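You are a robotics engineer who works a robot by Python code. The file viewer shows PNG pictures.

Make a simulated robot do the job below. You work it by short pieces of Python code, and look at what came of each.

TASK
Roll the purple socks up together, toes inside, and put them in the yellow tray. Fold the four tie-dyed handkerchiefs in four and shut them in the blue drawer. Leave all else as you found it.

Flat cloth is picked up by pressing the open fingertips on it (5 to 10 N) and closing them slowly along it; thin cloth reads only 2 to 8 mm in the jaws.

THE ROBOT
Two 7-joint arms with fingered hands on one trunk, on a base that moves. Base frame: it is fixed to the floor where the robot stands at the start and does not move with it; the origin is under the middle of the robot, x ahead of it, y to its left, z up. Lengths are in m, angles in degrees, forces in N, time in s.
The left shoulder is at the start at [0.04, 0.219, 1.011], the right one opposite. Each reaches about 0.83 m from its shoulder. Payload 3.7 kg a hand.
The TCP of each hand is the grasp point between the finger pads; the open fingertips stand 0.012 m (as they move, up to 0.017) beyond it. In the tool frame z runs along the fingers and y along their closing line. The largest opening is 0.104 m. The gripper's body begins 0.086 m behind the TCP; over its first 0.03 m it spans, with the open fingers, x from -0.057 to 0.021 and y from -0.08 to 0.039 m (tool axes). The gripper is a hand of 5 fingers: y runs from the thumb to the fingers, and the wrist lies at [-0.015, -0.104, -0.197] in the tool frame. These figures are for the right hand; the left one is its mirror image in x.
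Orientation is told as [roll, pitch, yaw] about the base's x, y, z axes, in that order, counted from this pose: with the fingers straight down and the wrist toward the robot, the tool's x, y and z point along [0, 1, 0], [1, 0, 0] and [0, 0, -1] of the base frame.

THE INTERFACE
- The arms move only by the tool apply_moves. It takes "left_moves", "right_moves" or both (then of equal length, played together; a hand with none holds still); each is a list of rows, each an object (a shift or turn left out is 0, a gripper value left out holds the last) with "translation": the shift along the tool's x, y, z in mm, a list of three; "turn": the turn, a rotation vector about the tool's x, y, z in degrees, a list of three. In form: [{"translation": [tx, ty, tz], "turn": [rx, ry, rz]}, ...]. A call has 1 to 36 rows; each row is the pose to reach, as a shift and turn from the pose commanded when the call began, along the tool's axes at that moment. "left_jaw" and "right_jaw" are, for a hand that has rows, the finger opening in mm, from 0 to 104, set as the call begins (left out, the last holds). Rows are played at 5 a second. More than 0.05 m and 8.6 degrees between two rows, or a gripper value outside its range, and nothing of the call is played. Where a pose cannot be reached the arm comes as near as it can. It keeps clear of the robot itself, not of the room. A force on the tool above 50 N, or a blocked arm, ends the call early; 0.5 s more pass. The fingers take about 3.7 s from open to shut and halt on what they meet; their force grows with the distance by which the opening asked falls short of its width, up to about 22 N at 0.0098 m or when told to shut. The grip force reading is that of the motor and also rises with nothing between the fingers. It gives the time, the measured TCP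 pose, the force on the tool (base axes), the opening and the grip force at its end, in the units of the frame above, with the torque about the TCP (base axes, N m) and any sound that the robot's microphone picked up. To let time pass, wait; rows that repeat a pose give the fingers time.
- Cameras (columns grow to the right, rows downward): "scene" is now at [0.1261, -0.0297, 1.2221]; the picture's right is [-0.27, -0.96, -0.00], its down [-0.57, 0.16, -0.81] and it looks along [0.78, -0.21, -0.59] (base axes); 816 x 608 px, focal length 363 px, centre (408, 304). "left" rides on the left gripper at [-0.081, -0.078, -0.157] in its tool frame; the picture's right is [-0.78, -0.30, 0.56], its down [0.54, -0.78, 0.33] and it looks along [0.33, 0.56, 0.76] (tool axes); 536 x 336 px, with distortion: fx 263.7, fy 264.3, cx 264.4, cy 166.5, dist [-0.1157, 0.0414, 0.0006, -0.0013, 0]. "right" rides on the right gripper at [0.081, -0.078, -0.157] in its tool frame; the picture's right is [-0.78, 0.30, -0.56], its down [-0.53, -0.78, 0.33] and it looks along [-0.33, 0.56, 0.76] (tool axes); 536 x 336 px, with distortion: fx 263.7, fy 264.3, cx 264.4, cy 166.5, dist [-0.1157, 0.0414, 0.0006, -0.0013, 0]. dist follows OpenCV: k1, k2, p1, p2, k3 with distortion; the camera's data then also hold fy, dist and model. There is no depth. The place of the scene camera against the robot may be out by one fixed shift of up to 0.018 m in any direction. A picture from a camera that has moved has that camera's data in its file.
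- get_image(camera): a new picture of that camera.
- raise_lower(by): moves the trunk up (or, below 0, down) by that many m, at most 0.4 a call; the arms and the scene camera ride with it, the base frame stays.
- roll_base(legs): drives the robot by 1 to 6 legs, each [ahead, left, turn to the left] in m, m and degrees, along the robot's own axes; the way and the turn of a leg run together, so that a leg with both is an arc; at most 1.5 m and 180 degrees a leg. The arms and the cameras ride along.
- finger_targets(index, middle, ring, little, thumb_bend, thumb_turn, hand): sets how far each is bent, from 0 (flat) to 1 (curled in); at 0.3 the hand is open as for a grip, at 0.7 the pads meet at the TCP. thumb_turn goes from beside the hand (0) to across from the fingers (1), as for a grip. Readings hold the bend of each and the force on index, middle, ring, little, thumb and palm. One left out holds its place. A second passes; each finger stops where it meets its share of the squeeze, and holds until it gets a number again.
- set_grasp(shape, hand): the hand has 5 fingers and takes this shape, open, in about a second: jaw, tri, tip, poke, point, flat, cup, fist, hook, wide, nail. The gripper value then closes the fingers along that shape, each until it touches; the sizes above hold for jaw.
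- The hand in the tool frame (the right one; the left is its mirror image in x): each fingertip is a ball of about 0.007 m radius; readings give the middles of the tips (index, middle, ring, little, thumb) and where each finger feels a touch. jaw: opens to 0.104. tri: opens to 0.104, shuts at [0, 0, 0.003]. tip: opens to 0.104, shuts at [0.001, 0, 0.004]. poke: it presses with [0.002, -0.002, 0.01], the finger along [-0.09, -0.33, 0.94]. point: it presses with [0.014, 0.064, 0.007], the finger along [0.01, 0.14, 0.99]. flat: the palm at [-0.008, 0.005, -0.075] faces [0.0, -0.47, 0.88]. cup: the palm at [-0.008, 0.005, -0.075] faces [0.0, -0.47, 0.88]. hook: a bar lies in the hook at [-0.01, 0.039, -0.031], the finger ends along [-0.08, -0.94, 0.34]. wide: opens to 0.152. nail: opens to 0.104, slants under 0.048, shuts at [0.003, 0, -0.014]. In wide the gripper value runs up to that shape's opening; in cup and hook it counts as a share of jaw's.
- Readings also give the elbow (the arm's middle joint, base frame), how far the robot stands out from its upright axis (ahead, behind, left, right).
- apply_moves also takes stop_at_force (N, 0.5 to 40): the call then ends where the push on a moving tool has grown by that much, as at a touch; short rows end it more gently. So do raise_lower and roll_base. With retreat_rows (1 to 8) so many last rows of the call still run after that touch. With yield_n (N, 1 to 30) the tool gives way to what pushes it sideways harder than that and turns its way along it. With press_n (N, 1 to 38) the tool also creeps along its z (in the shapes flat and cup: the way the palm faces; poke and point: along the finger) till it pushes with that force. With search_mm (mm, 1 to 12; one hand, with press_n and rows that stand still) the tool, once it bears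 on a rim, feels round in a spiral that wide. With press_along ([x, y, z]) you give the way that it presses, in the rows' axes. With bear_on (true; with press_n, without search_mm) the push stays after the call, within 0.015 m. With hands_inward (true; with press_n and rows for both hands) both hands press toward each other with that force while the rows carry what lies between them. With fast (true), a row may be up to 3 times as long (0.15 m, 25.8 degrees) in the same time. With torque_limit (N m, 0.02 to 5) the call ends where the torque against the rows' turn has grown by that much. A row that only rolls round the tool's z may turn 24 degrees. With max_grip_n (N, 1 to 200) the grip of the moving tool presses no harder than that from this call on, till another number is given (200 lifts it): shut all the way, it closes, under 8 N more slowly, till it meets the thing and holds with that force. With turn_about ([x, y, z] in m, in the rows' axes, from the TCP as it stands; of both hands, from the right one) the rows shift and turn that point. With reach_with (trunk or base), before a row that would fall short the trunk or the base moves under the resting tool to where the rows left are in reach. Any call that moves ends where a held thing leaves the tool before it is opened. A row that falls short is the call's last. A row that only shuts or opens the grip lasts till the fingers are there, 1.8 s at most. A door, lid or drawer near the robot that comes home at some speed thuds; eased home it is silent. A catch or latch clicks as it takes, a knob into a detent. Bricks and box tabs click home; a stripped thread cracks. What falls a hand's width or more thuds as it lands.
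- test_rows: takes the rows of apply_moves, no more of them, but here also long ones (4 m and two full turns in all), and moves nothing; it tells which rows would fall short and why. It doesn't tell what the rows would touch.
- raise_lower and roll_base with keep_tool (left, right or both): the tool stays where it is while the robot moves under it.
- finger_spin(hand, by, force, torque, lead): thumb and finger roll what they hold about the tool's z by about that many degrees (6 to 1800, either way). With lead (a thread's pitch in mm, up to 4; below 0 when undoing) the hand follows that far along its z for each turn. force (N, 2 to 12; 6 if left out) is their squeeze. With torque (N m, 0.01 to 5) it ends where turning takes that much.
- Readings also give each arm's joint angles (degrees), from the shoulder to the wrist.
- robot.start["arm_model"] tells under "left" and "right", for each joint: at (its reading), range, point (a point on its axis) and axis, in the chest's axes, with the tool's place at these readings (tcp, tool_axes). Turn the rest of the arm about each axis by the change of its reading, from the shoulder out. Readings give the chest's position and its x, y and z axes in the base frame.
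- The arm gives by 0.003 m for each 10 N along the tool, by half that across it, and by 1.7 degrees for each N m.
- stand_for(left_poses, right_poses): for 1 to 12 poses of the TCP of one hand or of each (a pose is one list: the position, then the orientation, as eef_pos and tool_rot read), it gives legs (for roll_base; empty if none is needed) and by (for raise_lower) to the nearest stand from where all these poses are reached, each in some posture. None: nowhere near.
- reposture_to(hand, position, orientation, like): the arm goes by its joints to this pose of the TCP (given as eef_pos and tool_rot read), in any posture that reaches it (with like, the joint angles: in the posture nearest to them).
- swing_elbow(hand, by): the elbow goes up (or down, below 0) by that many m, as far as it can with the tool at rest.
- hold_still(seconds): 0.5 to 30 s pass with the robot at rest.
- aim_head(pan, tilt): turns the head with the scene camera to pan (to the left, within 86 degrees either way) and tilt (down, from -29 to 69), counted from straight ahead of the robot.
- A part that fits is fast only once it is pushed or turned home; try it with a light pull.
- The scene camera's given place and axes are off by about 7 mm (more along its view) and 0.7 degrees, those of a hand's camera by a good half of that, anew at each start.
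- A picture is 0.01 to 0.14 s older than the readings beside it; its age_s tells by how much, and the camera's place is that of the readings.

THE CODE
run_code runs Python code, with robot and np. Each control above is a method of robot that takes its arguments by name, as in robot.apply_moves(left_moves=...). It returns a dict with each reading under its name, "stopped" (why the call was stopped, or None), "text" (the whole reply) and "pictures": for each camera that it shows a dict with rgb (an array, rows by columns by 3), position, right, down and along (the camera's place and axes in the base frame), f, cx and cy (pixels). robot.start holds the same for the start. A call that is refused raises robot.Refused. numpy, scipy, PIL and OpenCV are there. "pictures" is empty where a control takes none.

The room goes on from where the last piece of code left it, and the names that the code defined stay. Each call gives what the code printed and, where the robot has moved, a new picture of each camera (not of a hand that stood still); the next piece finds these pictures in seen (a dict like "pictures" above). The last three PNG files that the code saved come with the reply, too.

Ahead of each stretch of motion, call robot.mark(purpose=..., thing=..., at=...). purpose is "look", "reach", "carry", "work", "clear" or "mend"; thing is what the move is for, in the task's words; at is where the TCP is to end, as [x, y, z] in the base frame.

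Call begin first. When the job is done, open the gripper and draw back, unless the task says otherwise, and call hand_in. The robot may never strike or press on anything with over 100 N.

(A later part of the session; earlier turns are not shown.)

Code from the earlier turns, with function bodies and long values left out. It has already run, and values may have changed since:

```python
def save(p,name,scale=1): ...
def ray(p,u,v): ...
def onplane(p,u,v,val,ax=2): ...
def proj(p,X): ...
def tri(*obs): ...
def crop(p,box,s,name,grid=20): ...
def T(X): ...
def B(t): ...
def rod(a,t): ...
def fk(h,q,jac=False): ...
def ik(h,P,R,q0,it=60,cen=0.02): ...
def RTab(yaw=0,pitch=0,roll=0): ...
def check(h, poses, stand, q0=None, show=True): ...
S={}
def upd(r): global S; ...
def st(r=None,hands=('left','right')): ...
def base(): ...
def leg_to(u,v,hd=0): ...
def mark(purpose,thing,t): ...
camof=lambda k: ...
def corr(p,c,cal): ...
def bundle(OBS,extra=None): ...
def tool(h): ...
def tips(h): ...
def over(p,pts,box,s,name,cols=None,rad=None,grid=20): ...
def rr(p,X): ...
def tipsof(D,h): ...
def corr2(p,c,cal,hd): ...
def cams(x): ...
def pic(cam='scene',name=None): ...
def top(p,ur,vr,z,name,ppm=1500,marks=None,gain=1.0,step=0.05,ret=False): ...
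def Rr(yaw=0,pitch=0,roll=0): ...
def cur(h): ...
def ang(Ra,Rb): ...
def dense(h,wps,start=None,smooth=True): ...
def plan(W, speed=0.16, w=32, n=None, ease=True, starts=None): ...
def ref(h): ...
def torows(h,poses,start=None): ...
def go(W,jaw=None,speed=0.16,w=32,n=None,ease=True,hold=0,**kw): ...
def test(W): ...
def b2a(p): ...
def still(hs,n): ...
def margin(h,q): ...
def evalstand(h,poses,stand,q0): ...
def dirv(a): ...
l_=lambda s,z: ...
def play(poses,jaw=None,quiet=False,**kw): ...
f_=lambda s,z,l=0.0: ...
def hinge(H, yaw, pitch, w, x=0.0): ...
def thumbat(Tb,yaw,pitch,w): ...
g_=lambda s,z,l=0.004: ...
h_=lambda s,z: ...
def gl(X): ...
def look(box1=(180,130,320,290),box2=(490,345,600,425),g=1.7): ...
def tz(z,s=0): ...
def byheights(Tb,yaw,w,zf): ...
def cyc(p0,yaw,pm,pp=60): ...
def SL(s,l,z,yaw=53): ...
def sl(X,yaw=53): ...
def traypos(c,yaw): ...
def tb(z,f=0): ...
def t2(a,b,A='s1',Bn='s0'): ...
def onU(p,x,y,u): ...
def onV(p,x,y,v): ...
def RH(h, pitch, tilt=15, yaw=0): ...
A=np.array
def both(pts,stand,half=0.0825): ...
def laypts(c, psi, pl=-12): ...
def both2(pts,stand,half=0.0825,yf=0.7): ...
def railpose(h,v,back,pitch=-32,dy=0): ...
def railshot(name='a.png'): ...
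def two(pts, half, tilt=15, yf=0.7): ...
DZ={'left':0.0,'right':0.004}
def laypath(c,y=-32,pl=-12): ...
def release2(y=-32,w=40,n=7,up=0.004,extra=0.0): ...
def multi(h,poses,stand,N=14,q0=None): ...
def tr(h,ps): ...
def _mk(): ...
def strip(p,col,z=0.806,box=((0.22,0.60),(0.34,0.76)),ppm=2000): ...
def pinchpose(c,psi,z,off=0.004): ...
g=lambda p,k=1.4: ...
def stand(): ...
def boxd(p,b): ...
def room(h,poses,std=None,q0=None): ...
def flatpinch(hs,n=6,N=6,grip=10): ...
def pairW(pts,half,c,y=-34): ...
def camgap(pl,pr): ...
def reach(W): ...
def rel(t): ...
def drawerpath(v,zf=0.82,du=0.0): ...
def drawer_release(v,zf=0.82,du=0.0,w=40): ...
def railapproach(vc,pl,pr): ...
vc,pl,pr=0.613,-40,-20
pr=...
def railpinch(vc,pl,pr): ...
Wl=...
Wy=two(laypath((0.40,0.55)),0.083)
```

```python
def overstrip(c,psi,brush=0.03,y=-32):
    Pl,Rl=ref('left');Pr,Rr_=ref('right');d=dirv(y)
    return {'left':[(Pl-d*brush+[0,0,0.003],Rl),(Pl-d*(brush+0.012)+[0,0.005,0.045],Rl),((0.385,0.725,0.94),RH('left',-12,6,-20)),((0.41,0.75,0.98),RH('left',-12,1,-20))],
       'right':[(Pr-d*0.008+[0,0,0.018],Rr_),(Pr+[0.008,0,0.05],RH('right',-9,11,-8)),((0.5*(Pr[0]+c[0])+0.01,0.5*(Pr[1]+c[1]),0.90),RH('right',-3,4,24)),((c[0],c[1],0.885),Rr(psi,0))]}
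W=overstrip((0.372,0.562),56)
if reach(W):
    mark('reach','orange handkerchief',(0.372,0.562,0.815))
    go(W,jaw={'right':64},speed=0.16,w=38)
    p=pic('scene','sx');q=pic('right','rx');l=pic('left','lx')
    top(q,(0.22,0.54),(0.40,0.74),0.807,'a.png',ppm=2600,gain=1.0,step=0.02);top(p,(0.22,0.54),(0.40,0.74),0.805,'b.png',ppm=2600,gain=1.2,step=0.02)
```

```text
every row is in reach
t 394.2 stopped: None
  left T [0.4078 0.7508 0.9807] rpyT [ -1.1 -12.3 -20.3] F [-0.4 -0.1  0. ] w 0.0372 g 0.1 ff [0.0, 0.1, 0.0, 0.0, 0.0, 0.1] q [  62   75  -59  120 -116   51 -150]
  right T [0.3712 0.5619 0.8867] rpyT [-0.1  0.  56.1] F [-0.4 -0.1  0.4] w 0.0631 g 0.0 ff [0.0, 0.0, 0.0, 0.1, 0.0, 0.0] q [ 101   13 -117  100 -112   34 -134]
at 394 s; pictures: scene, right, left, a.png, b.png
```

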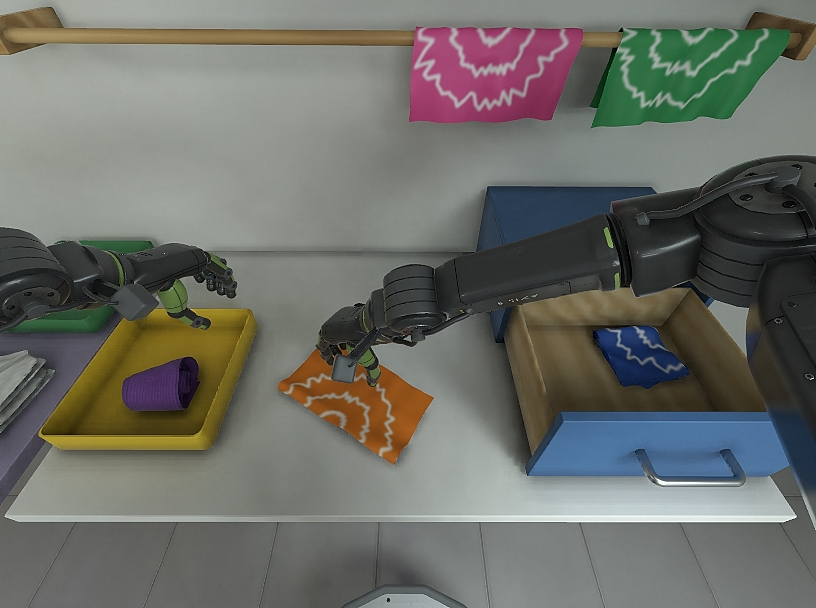

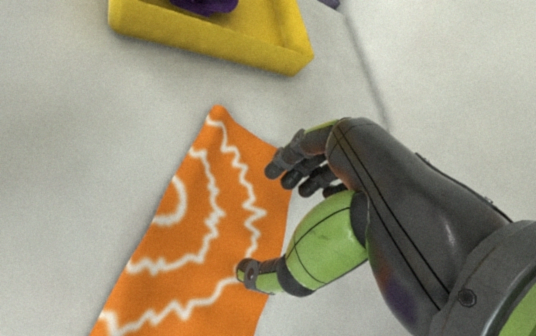

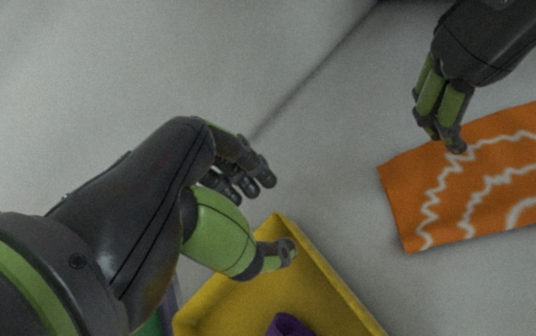

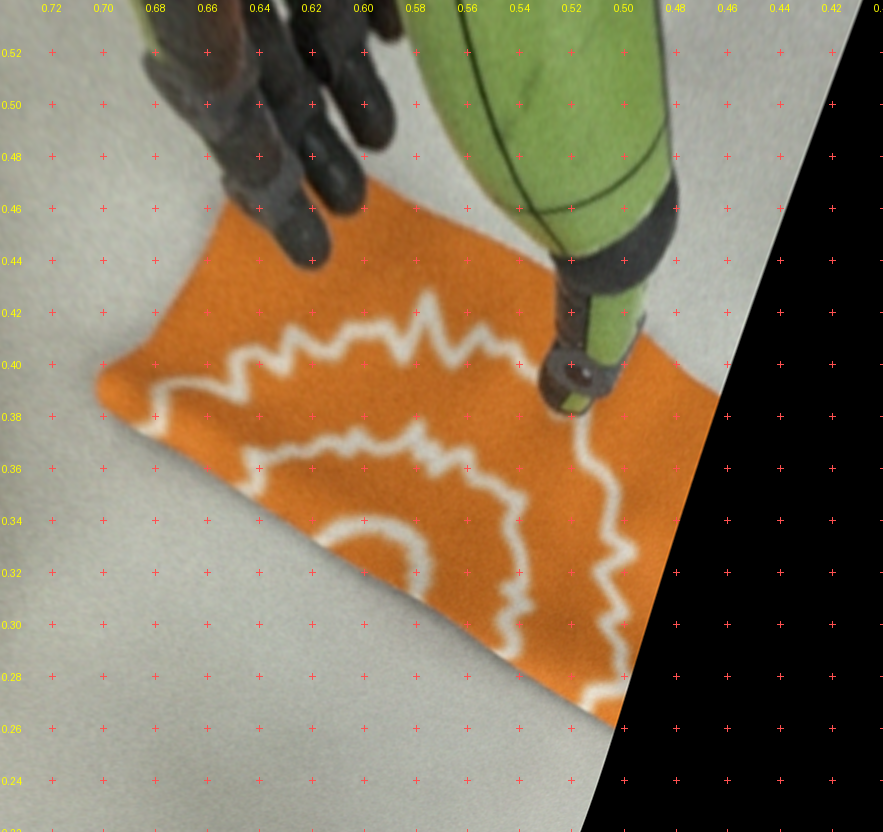

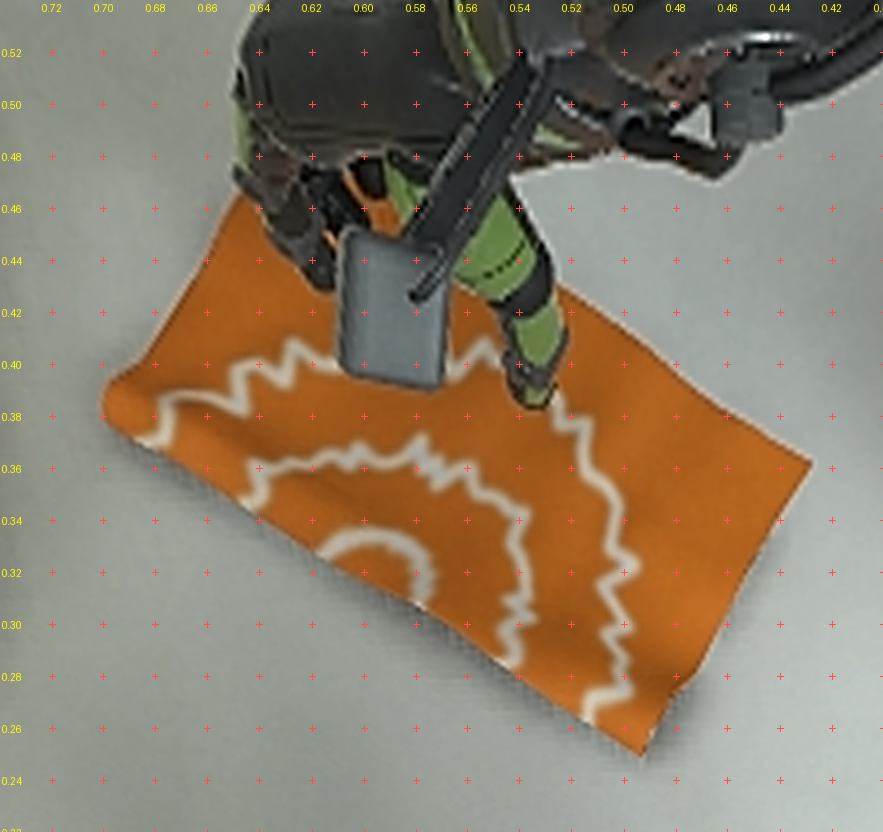

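```python
def quarter(c,psi,name):
    t=A([c[0],c[1],0])+0.004*dirv(psi+90)
    W={'right':[(t+[0,0,0.85],Rr(psi,0)),(t+[0,0,0.822],Rr(psi,0))]}
    if not reach(W): return
    mark('work',name,t+[0,0,0.816])
    go(W,speed=0.10,quiet=True)
    flatpinch(['right'],n=6,N=7,grip=12)
    P,R=cur('right')
    go({'right':[(P+[0,0,0.055],R),(P+[0,0,0.105],R),((0.378,P[1]-0.02,0.975),Rr(psi-10,1))]},speed=0.08)
    p=pic('scene','sx');q=pic('right','rx');l=pic('left','lx')
    crop(g(q,1.0),(140,130,340,336),5,'a.png');crop(g(l,1.3),(376,0,536,200),5,'b.png');crop(g(p,1.2),(290,280,440,420),7,'c.png')
quarter((0.372,0.564),59,'orange handkerchief')
```

```text
every row is in reach
touch z {'right': np.float64(0.8162)}
t 401.1 stopped: None
  right T [0.3684 0.5665 0.8148] rpyT [-0.2  0.  59. ] F [-0.8 -1.8  7.6] w 0.0 g 11.0 ff [0.1, 0.0, 0.1, 0.0, 0.0, 0.1] q [  91   11 -119   94 -121   30 -134]
t 403.9 stopped: None
  right T [0.378  0.5459 0.9718] rpyT [-0.1  1.  49.2] F [-0.1 -0.3  0. ] w 0.0 g 11.8 ff [0.0, 0.0, 0.0, 0.0, 0.1, 0.0] q [ 111   16 -113  102  -99   41 -134]
at 404 s; pictures: scene, right, a.png, b.png, c.png
```

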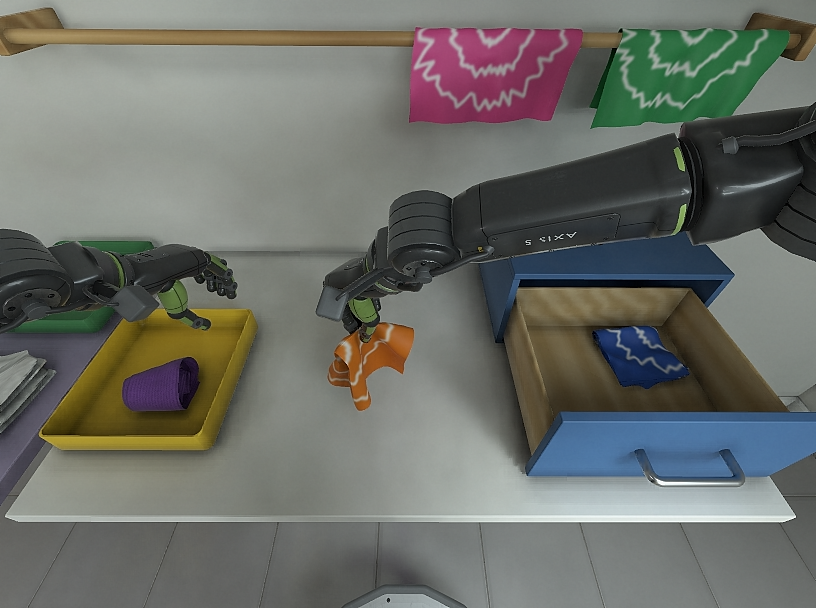

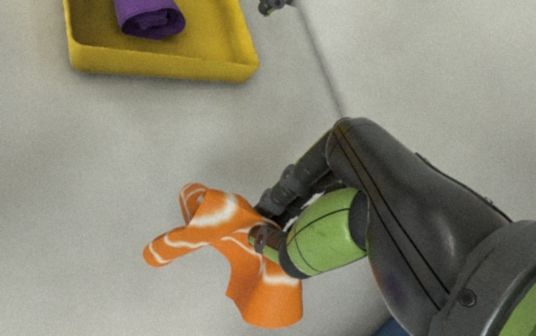

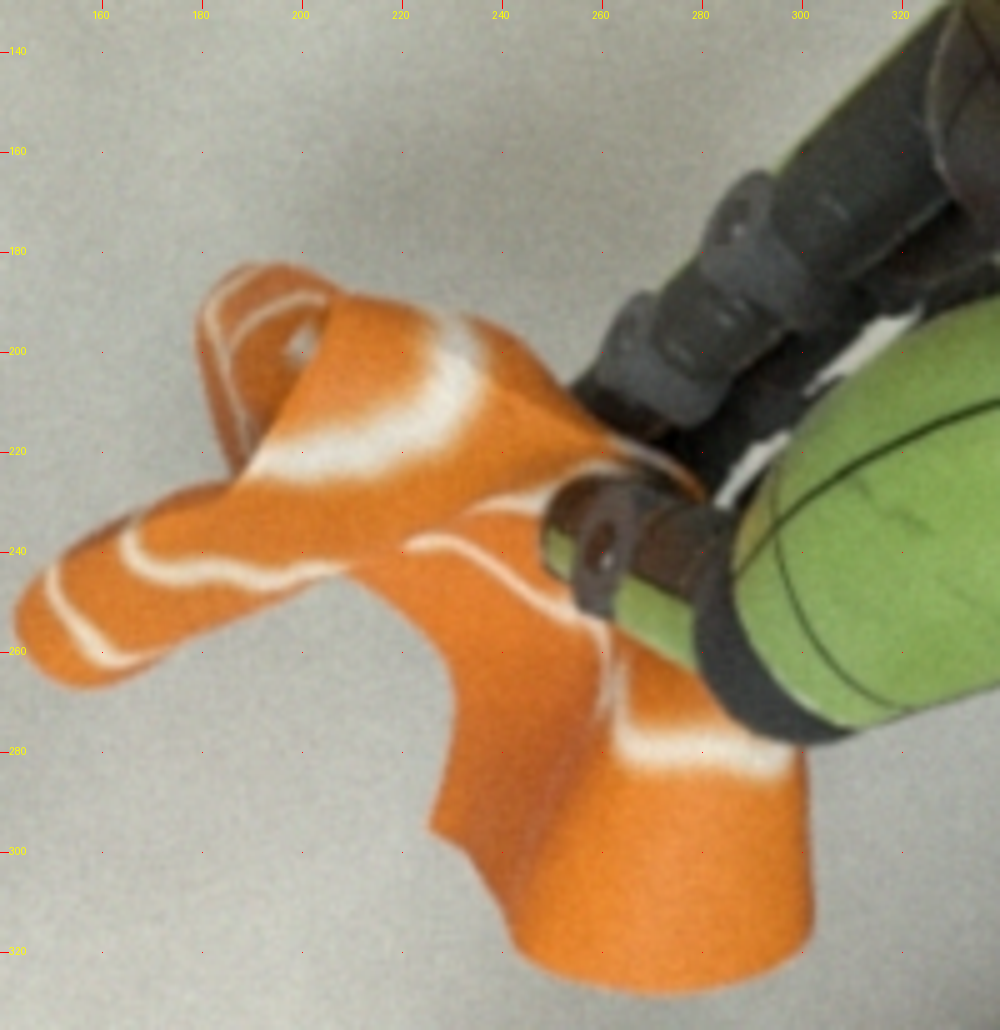

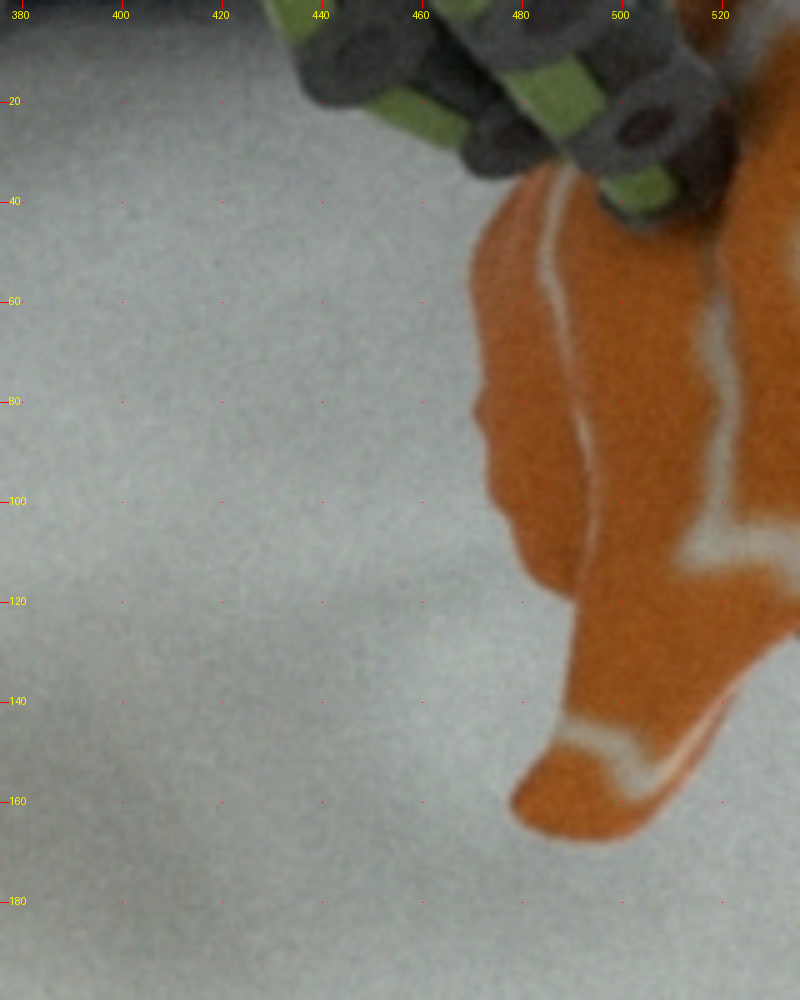

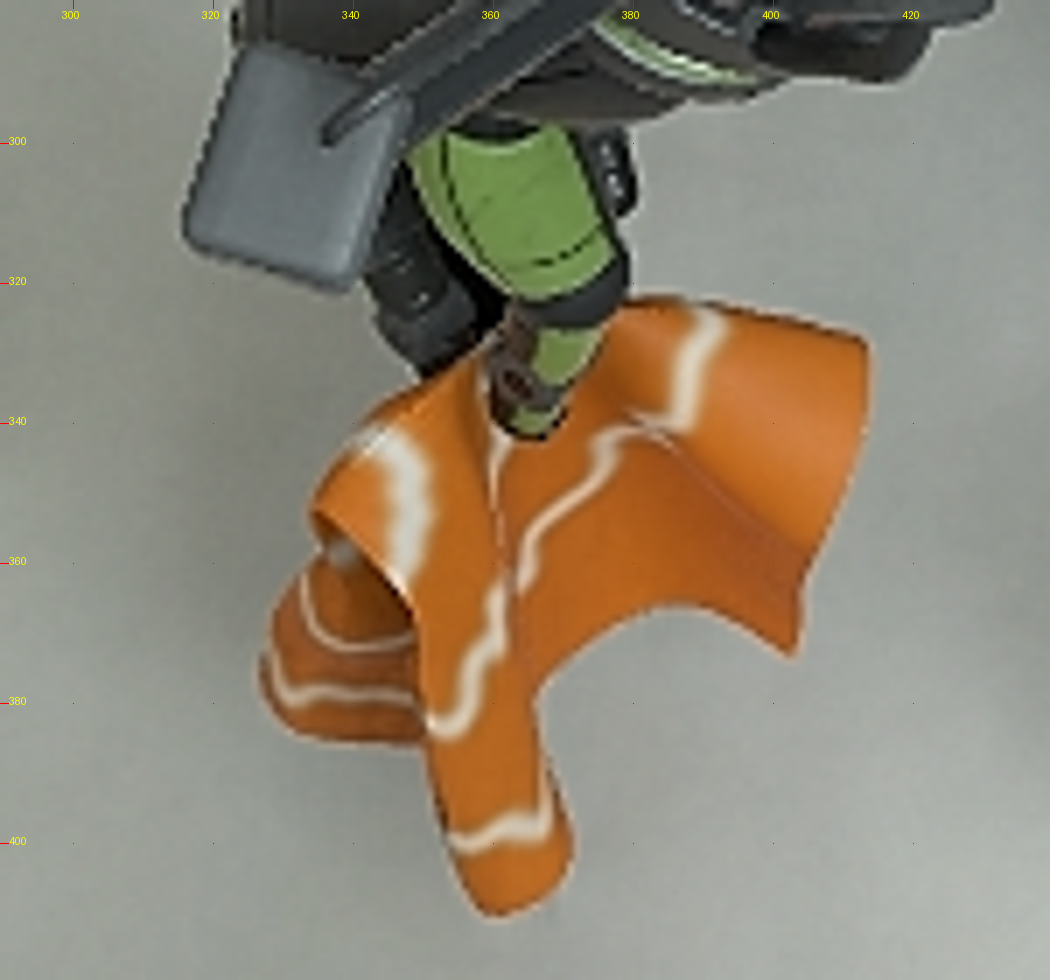

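```python
def hang(d):
    Pc,Rc_=cur('right')
    for k,o in d.items():
        X,er=tri(*o);print(k,np.round(Rc_.T@(T(X)-Pc),3),er)
hang({'fold corner thumb':(('sx',361,410),('rx',145,260)),'free corner thumb':(('sx',403,373),('rx',226,295)),'fold corner finger':(('sx',328,380),('rx',183,188),('lx',484,164)),'ridge free end':(('sx',414,329),('rx',300,318)),'ridge fold end':(('sx',334,353),('rx',206,189))})
```

```text
fold corner thumb [ 0.047 -0.045  0.116] [0.0021, 0.0021]
free corner thumb [-0.049 -0.044  0.126] [0.0012, 0.0012]
fold corner finger [0.048 0.029 0.103] [0.0033, 0.0006, 0.0031]
ridge free end [-0.068 -0.051  0.024] [0.0019, 0.0019]
ridge fold end [0.043 0.005 0.023] [0.001, 0.001]
at 404 s; pictures: none, as the robot has not moved
```

```python
print(np.round(S['right_fingertips'],4));print(S['right_bend'],S['right_shape'],S.get('right_touch'))
print(np.round(S['left_fingertips'],4),S['left_bend'])
```

```text
[[ 0.005   0.0001  0.0033]
 [-0.0101 -0.0015  0.0038]
 [-0.0272 -0.0012  0.0009]
 [-0.0423  0.0027 -0.0131]
 [ 0.0005 -0.0151  0.0023]]
[0.71, 0.72, 0.72, 0.72, 0.63, 1.0] jaw [None, None, None, [-0.0418, 0.0097, -0.0151], [-0.0001, -0.0055, -0.0057]]
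[[-0.0064  0.0272  0.0042]
 [ 0.0109  0.0281  0.004 ]
 [ 0.0279  0.0271  0.    ]
 [ 0.0418  0.0292 -0.013 ]
 [ 0.0003 -0.0285  0.0029]] [0.54, 0.54, 0.55, 0.55, 0.56, 1.0]
at 404 s; pictures: none, as the robot has not moved
```

```python
def drawerpath(v,zf=0.82,du=0.0,yw=0):
    carry=[((0.378,0.45,1.05),Rr(35,4)),((0.362,0.33,1.082),Rr(15+yw/2,11)),((0.347,v+0.03,1.07),Rr(3+yw,17)),((0.325+du,v,zf+0.19),Rr(yw,22)),((0.308+du,v,zf+0.145),Rr(yw,25))]
    lay=[((0.326+du,v,zf+0.12),Rr(yw,25)),((0.36+du,v,zf+0.088),Rr(yw,20)),((0.392+du,v,zf+0.052),Rr(yw,14)),((0.413+du,v,zf+0.026),Rr(yw,10))]
    return carry,lay
carry,lay=drawerpath(0.202,yw=10)
room('right',carry+lay)
if reach({'right':carry+lay}):
    mark('carry','orange handkerchief',lay[-1][0])
    go({'right':carry+lay},speed=0.14)
    p=pic('scene','sx');q=pic('right','rx')
    crop(g(p,1.8),(520,325,650,425),8,'a.png',grid=10);top(q,(0.26,0.48),(0.08,0.30),0.83,'c.png',ppm=4000,gain=1.3,step=0.02)
```

```text
right [0.378 0.45  1.05 ] marg 34 [ 110   33  -96  110  -96   65 -134] near cab [0.29, 0.193, 0.327, 0.18] elbow [0.22 0.11 1.25]
right [0.362 0.33  1.082] marg 31 [ 112   48  -91  113  -89   80 -134] near cab [0.318, 0.189, 0.314, 0.148] elbow [0.17 0.04 1.25]
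right [0.347 0.232 1.07 ] marg 28 [ 110   61  -90  112  -87   87 -142] near cab [0.311, 0.183, 0.289, 0.138] elbow [ 0.12 -0.01  1.22]
right [0.325 0.202 1.01 ] marg 28 [ 102   67  -91  115  -90   86 -141] near panel [0.188, 0.114, 0.178, 0.091] elbow [ 0.1  -0.02  1.19]
right [0.308 0.202 0.965] marg 25 [  95   68  -91  118  -94   83 -140] near panel [0.158, 0.072, 0.133, 0.047] elbow [ 0.1  -0.03  1.17]
right [0.326 0.202 0.94 ] marg 29 [  91   66  -91  114  -97   80 -141] near panel [0.138, 0.072, 0.115, 0.049] elbow [ 0.11 -0.02  1.16]
right [0.36  0.202 0.908] marg 30 [  86   64  -92  110 -104   72 -142] near wallL [0.18, 0.075, 0.125, 0.039] elbow [ 0.12 -0.01  1.15]
right [0.392 0.202 0.872] marg 31 [  82   63  -93  107 -111   63 -141] near cab [0.136, 0.048, 0.125, 0.016] elbow [ 0.12 -0.01  1.14]
right [0.413 0.202 0.846] marg 32 [  79   61  -95  103 -116   55 -139] near cab [0.114, 0.033, 0.107, -0.002] elbow [ 0.13 -0.01  1.13]
every row is in reach
t 410.0 stopped: None
  right T [0.4134 0.2012 0.842 ] rpyT [ 0.2 10.  10.3] F [ 0.  -0.3  0.8] w 0.0 g 11.6 ff [0.0, 0.0, 0.0, 0.1, 0.0, 0.1] q [  99   57 -122  103 -112   44 -133]
at 410 s; pictures: scene, right, a.png, c.png
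```

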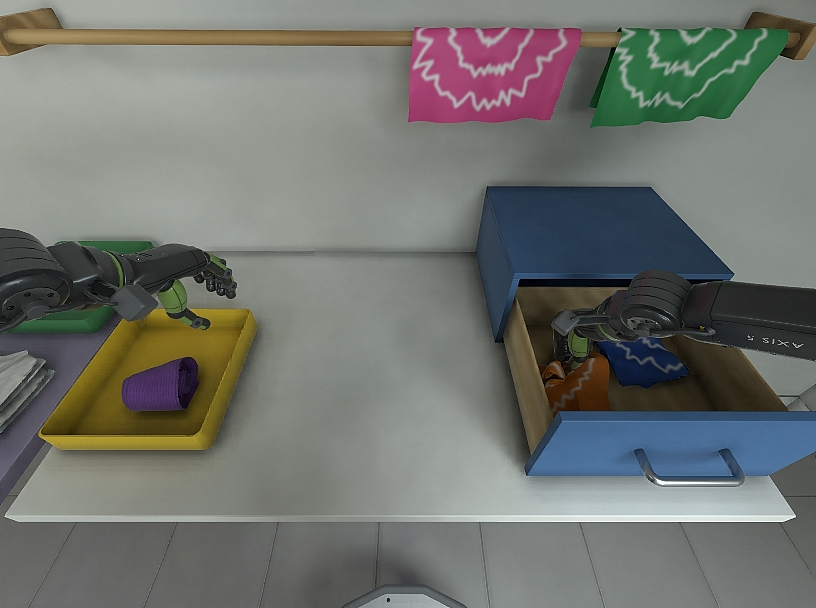

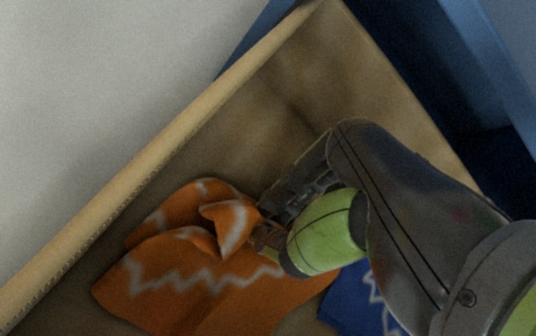

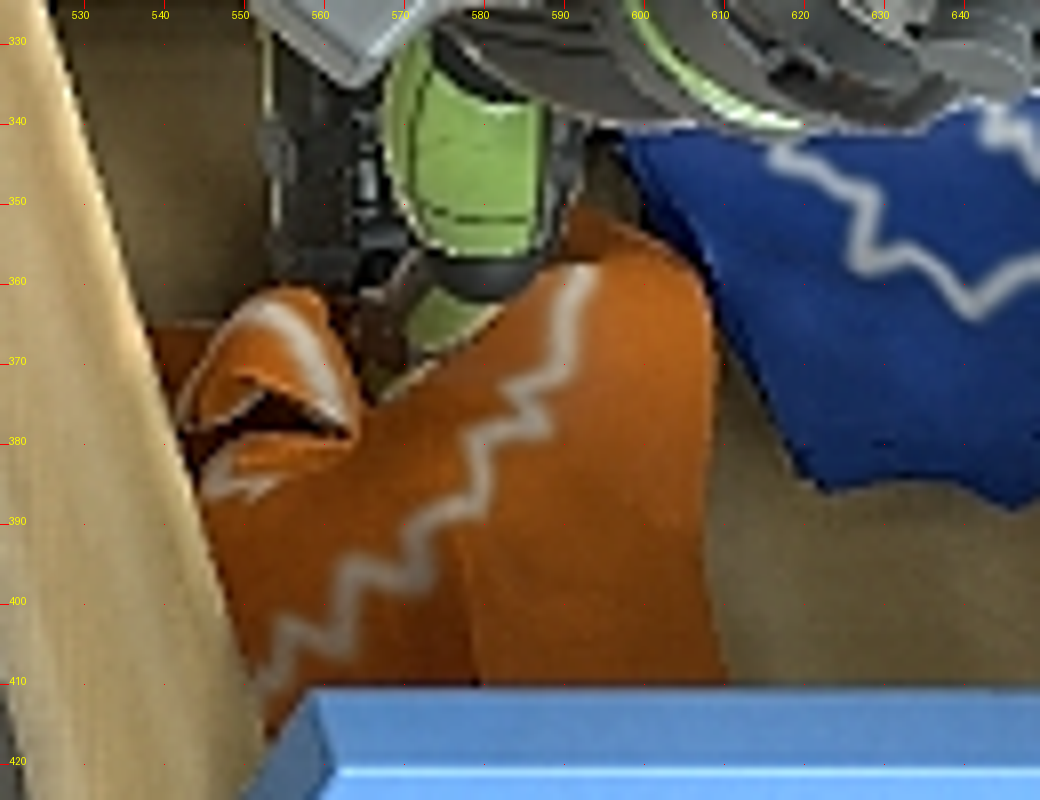

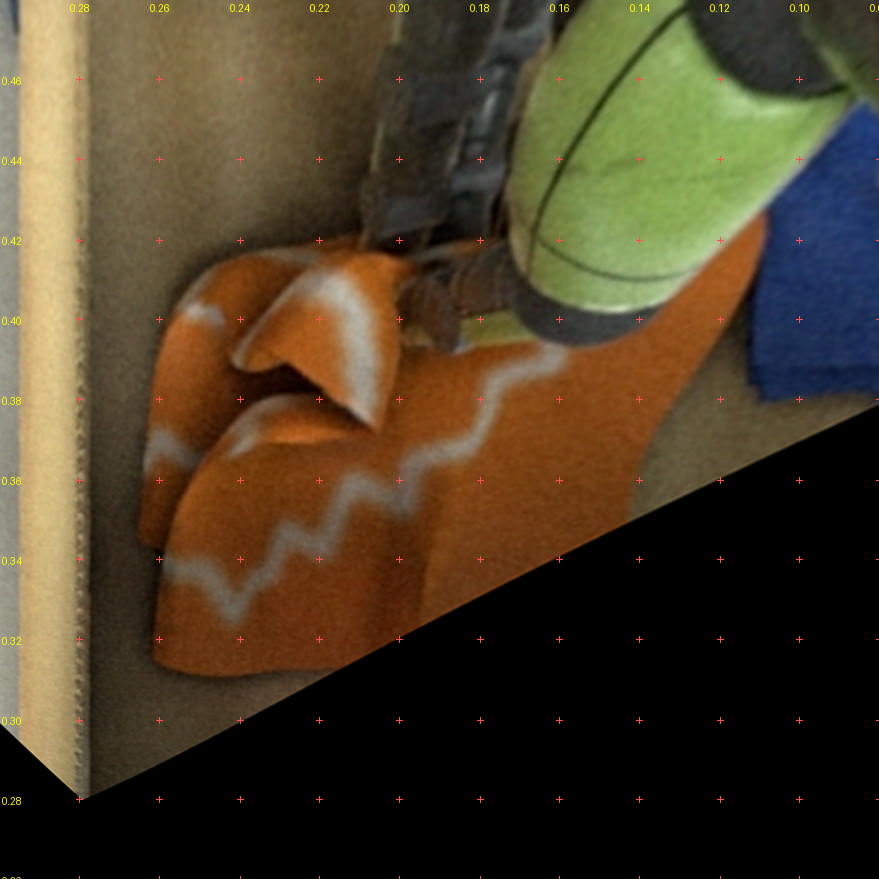

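```python
def drawer_release(v,yw=0,w=40,zup=0.91):
    P,R=ref('right');rows=[]
    for i in range(1,8):
        wi=min(w,5.8*i)/1000;rows.append((P+[wi/2*0.85,0,0.0004*i],Rr(yw*(1-i/14),10-9*i/7)))
    play({'right':rows},jaw={'right':w},quiet=True)
    P,R=ref('right')
    go({'right':[(P+[-0.002,0,0.028],Rr(yw/4,1)),((P[0]-0.035,v-0.02,zup),Rr(0,3))]},speed=0.12)
mark('clear','orange handkerchief',(0.395,0.18,0.92))
drawer_release(0.202,10,zup=0.925)
p=pic('scene','sx');q=pic('right','rx')
crop(g(p,1.8),(520,325,650,425),8,'a.png',grid=10);crop(g(q,1.4),(90,120,300,320),5,'b.png',grid=10);top(q,(0.26,0.48),(0.08,0.30),0.83,'c.png',ppm=4000,gain=1.4,step=0.02)
```

```text
t 413.8 stopped: None
  right T [0.3956 0.1821 0.9204] rpyT [ 0.1  2.9 -0. ] F [ 0.  -0.3  0.3] w 0.0394 g 0.0 ff [0.1, 0.1, 0.0, 0.1, 0.1, 0.0] q [ 108   68 -118  116 -119   55 -120]
at 414 s; pictures: scene, right, a.png, b.png, c.png
```

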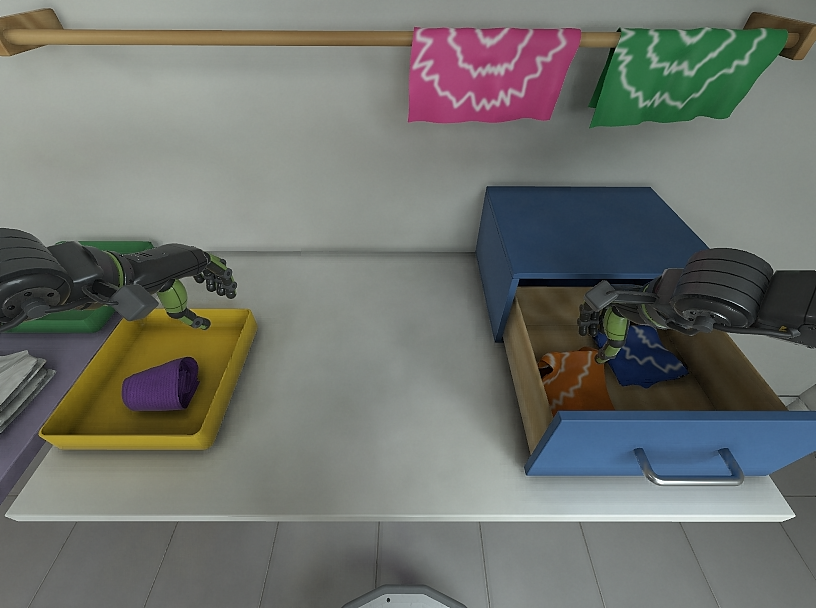

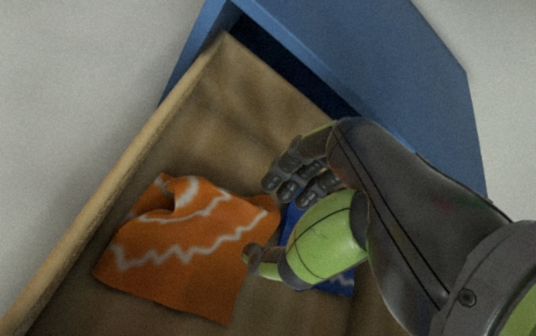

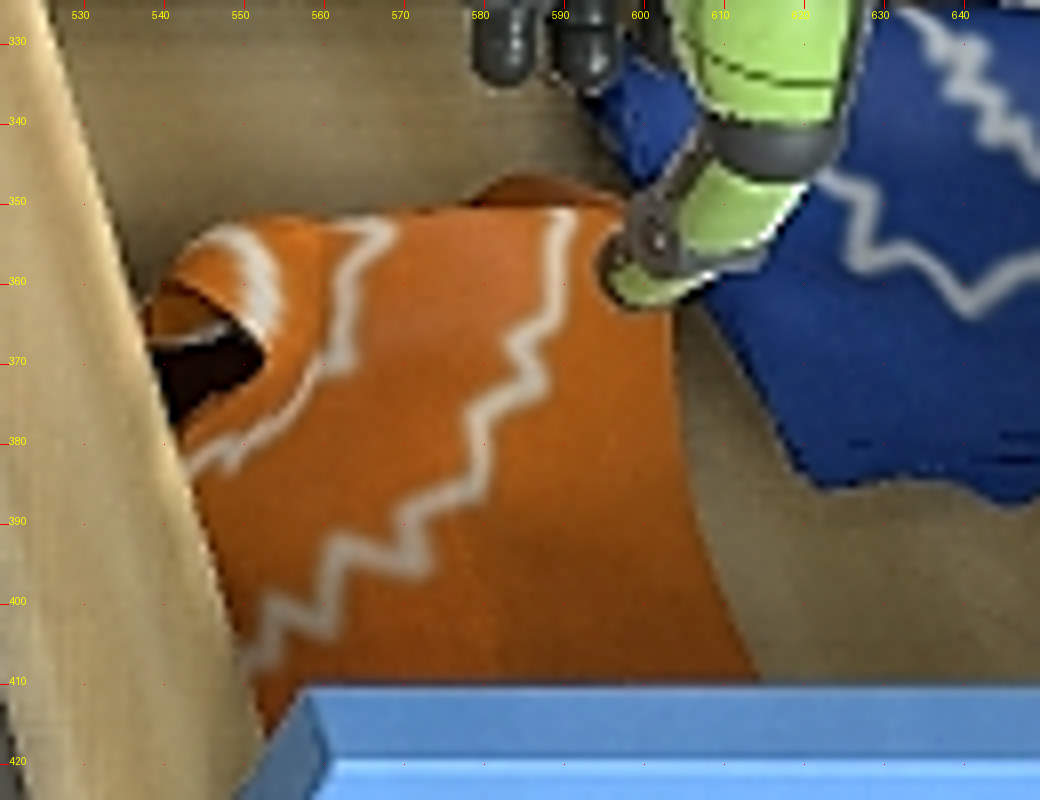

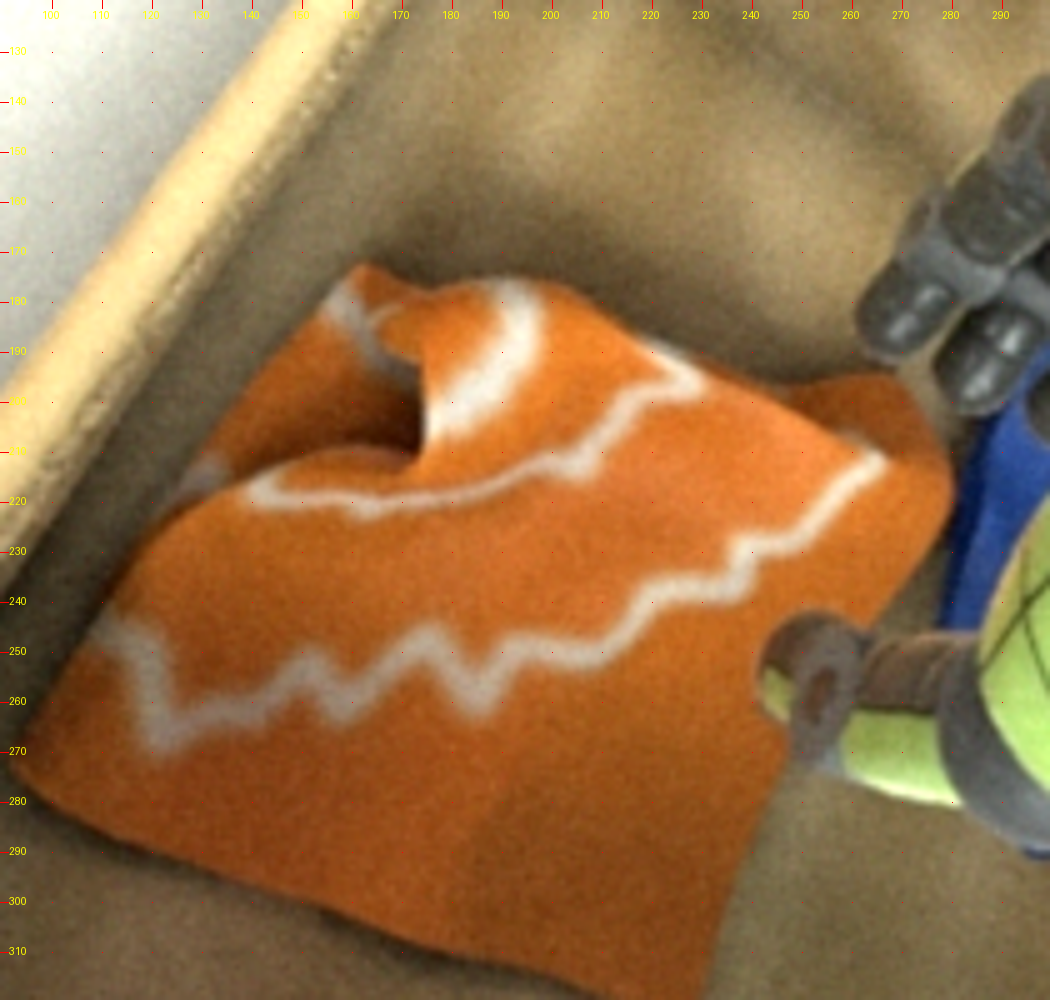

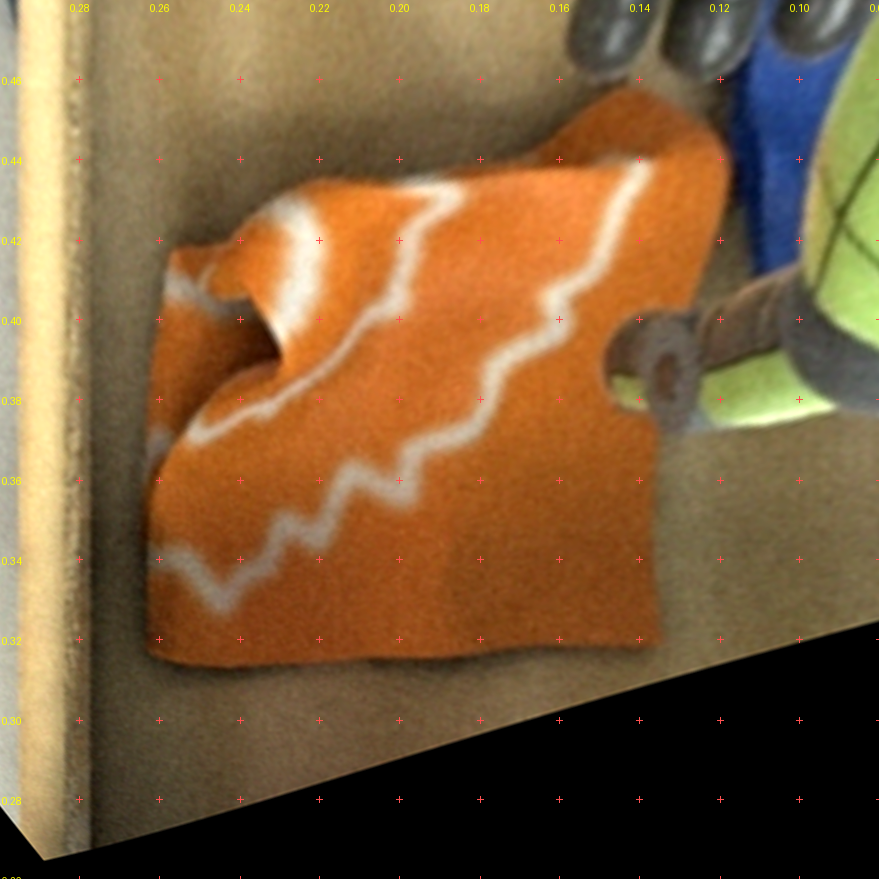

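```python
pairs={'ring1 far':((548,353),(193,177)),'ring1 near':((552,365),(177,205)),'ring2 far':((568,353),(228,196)),'ring2 knee':((562,369),(205,212)),'ring3 far':((590,351),(264,212)),'ring3 a':((586,372),(239,237)),'ring3 b':((579,385),(210,251)),'ring3 c':((571,395),(186,260)),'ring3 d':((560,403),(158,261)),'bulge':((586,346.5),(266,195)),'low corner':((539,362),(163,173))}
for k,(a,b) in pairs.items():
    X,e=tri(('sx',*a),('rx',*b));print(k,np.round(T(X),3),e)
```

```text
ring1 far [0.415 0.232 0.862] [0.0016, 0.0016]
ring1 near [0.386 0.234 0.867] [0.0006, 0.0006]
ring2 far [0.421 0.193 0.853] [0.0011, 0.0011]
ring2 knee [0.404 0.201 0.829] [0.0007, 0.0007]
ring3 far [0.43  0.149 0.847] [0.0002, 0.0002]
ring3 a [0.4   0.157 0.825] [0.0011, 0.0011]
ring3 b [0.374 0.179 0.826] [0.0001, 0.0001]
ring3 c [0.357 0.196 0.821] [0.0003, 0.0003]
ring3 d [0.346 0.217 0.815] [0.0007, 0.0007]
bulge [0.459 0.14  0.823] [0.0027, 0.0027]
low corner [0.402 0.253 0.859] [0.0056, 0.0056]
at 414 s; pictures: none, as the robot has not moved
```

```python
W=[((0.376,0.205,0.905),Rr(0,3)),((0.371,0.218,0.882),Rr(0,2)),((0.384,0.218,0.862),Rr(0,1)),((0.396,0.216,0.839),Rr(0,0))]
room('right',W+[((0.432,0.212,0.834),Rr(0,0))])
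if reach({'right':W}):
    mark('work','orange handkerchief',W[-1][0])
    go({'right':W},jaw={'right':76},speed=0.055)
    play(still(['right'],2),press_n=4)
    p=pic('scene','sx');q=pic('right','rx')
    crop(g(p,1.8),(520,325,650,425),8,'a.png',grid=10);top(q,(0.26,0.50),(0.08,0.30),0.83,'c.png',ppm=4000,gain=1.4,step=0.02)
```

```text
right [0.376 0.205 0.905] marg 22 [  86   69  -96  121 -126   63 -118] near cab [0.195, 0.086, 0.166, 0.048] elbow [ 0.09 -0.03  1.15]
right [0.371 0.218 0.882] marg 21 [  76   68  -90  123 -133   64 -115] near wallL [0.129, 0.048, 0.085, 0.03] elbow [ 0.09 -0.03  1.13]
right [0.384 0.218 0.862] marg 24 [  72   66  -88  119 -137   62 -114] near wallL [0.109, 0.038, 0.064, 0.026] elbow [ 0.1  -0.02  1.11]
right [0.396 0.216 0.839] marg 23 [  67   64  -88  116 -141   59 -114] near panel [0.023, 0.03, 0.038, 0.089] elbow [ 0.1  -0.02  1.1 ]
right [0.432 0.212 0.834] marg 26 [  70   60  -90  107 -138   56 -117] near cab [0.121, 0.033, 0.099, -0.005] elbow [ 0.13 -0.    1.1 ]
every row is in reach
t 416.7 stopped: None
  right T [0.3962 0.2165 0.8348] rpyT [0.3 0.2 0.1] F [-0.4 -0.3  0.3] w 0.0756 g 0.1 ff [0.0, 0.1, 0.0, 0.0, 0.0, 0.0] q [  94   60 -121  115 -141   50 -101]
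t 417.4 stopped: None
  right T [0.3961 0.2163 0.8322] rpyT [0.3 0.2 0.1] F [-0.1 -0.1  3. ] w 0.0756 g 0.1 ff [0.1, 0.0, 0.0, 0.0, 0.0, 0.0] q [  94   60 -121  115 -142   50 -100]
at 417 s; pictures: scene, right, a.png, c.png
```

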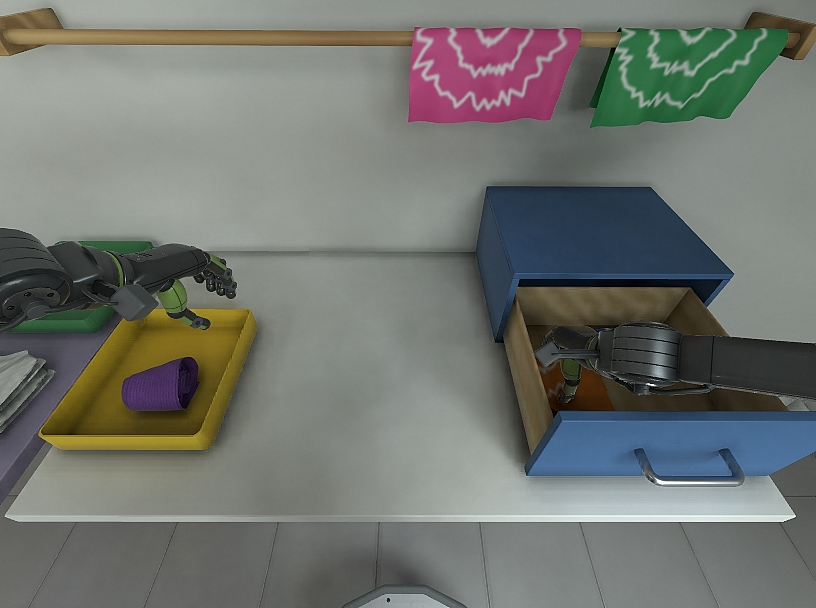

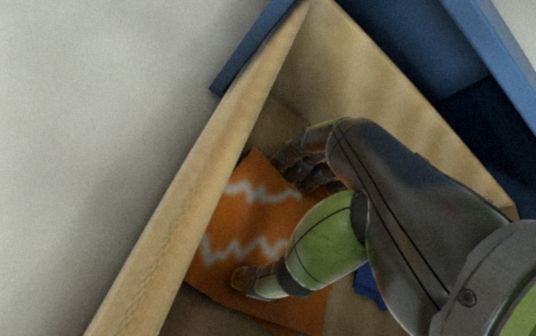

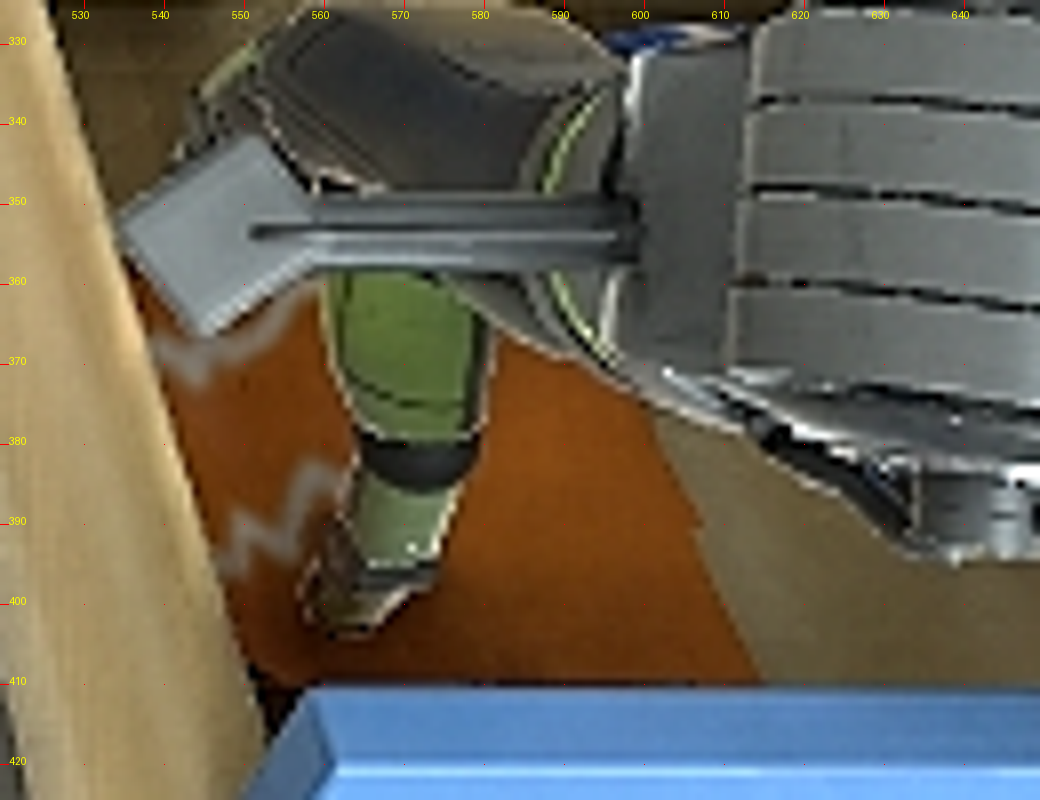

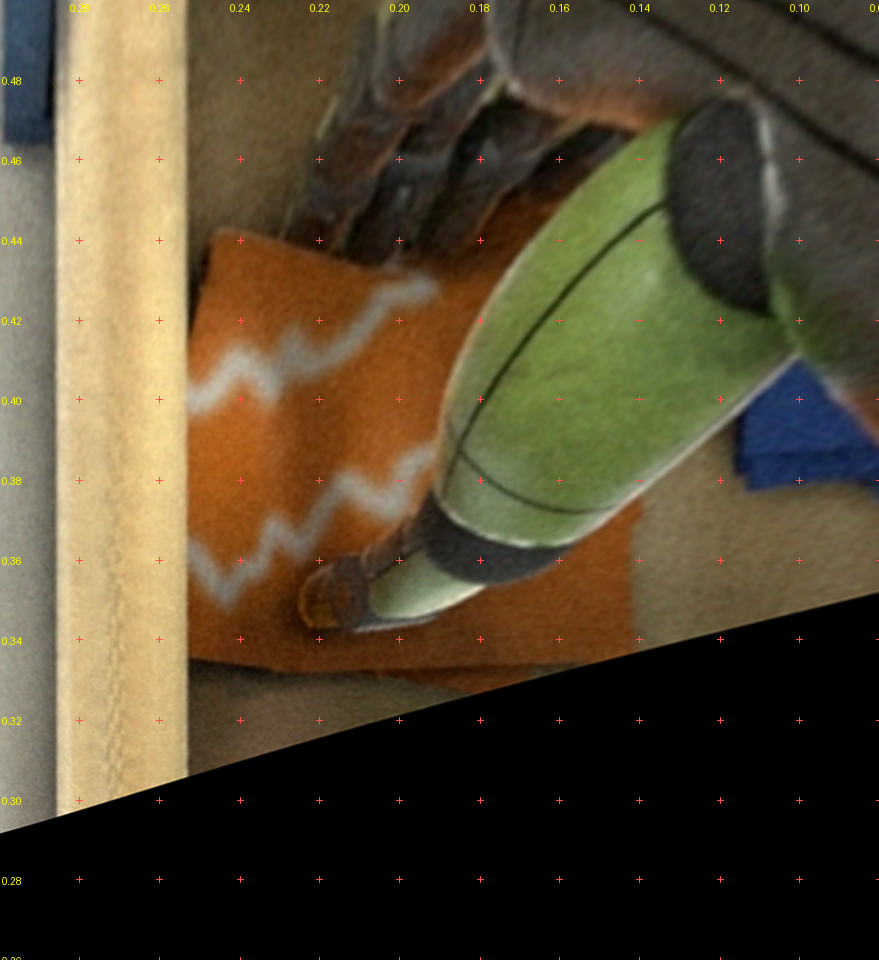

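```python
z=cur('right')[0][2]
mark('carry','orange handkerchief',(0.434,0.212,z))
go({'right':[((0.434,0.212,z),Rr(0,-1))]},speed=0.06,press_n=4)
mark('clear','orange handkerchief',(0.39,0.19,1.0))
go({'right':[((0.430,0.212,0.86),Rr(0,-1)),((0.392,0.20,0.925),Rr(0,-1)),((0.385,0.19,1.0),Rr(0,-3))]},speed=0.14)
p=pic('scene','sx');q=pic('right','rx')
crop(g(p,1.8),(510,310,640,410),8,'a.png',grid=10);top(q,(0.26,0.54),(-0.05,0.29),0.826,'c.png',ppm=2800,gain=1.5,step=0.02)
```

```text
t 418.7 stopped: None
  right T [0.4334 0.212  0.8325] rpyT [-0.2 -0.4  0.2] F [-1.5 -0.   4.7] w 0.0764 g 3.5 ff [0.0, 0.0, 0.1, 0.0, 0.0, 0.0] q [  93   56 -120  107 -138   46 -104]
  >> ['stopped in row 3 (right hand): the held thing left the tool; the commanded pose is now the measured one']
t 419.8 stopped: stopped in row 3 (right hand): the held thing left the tool; the commanded pose is now the measured one
  right T [0.4195 0.2095 0.8792] rpyT [-0.1 -1.7 -0.3] F [-0.8 -0.2  0.1] w 0.0774 g 0.0 ff [0.0, 0.1, 0.1, 0.1, 0.1, 0.1] q [  99   61 -118  114 -134   52 -107]
at 420 s; pictures: scene, right, a.png, c.png
```

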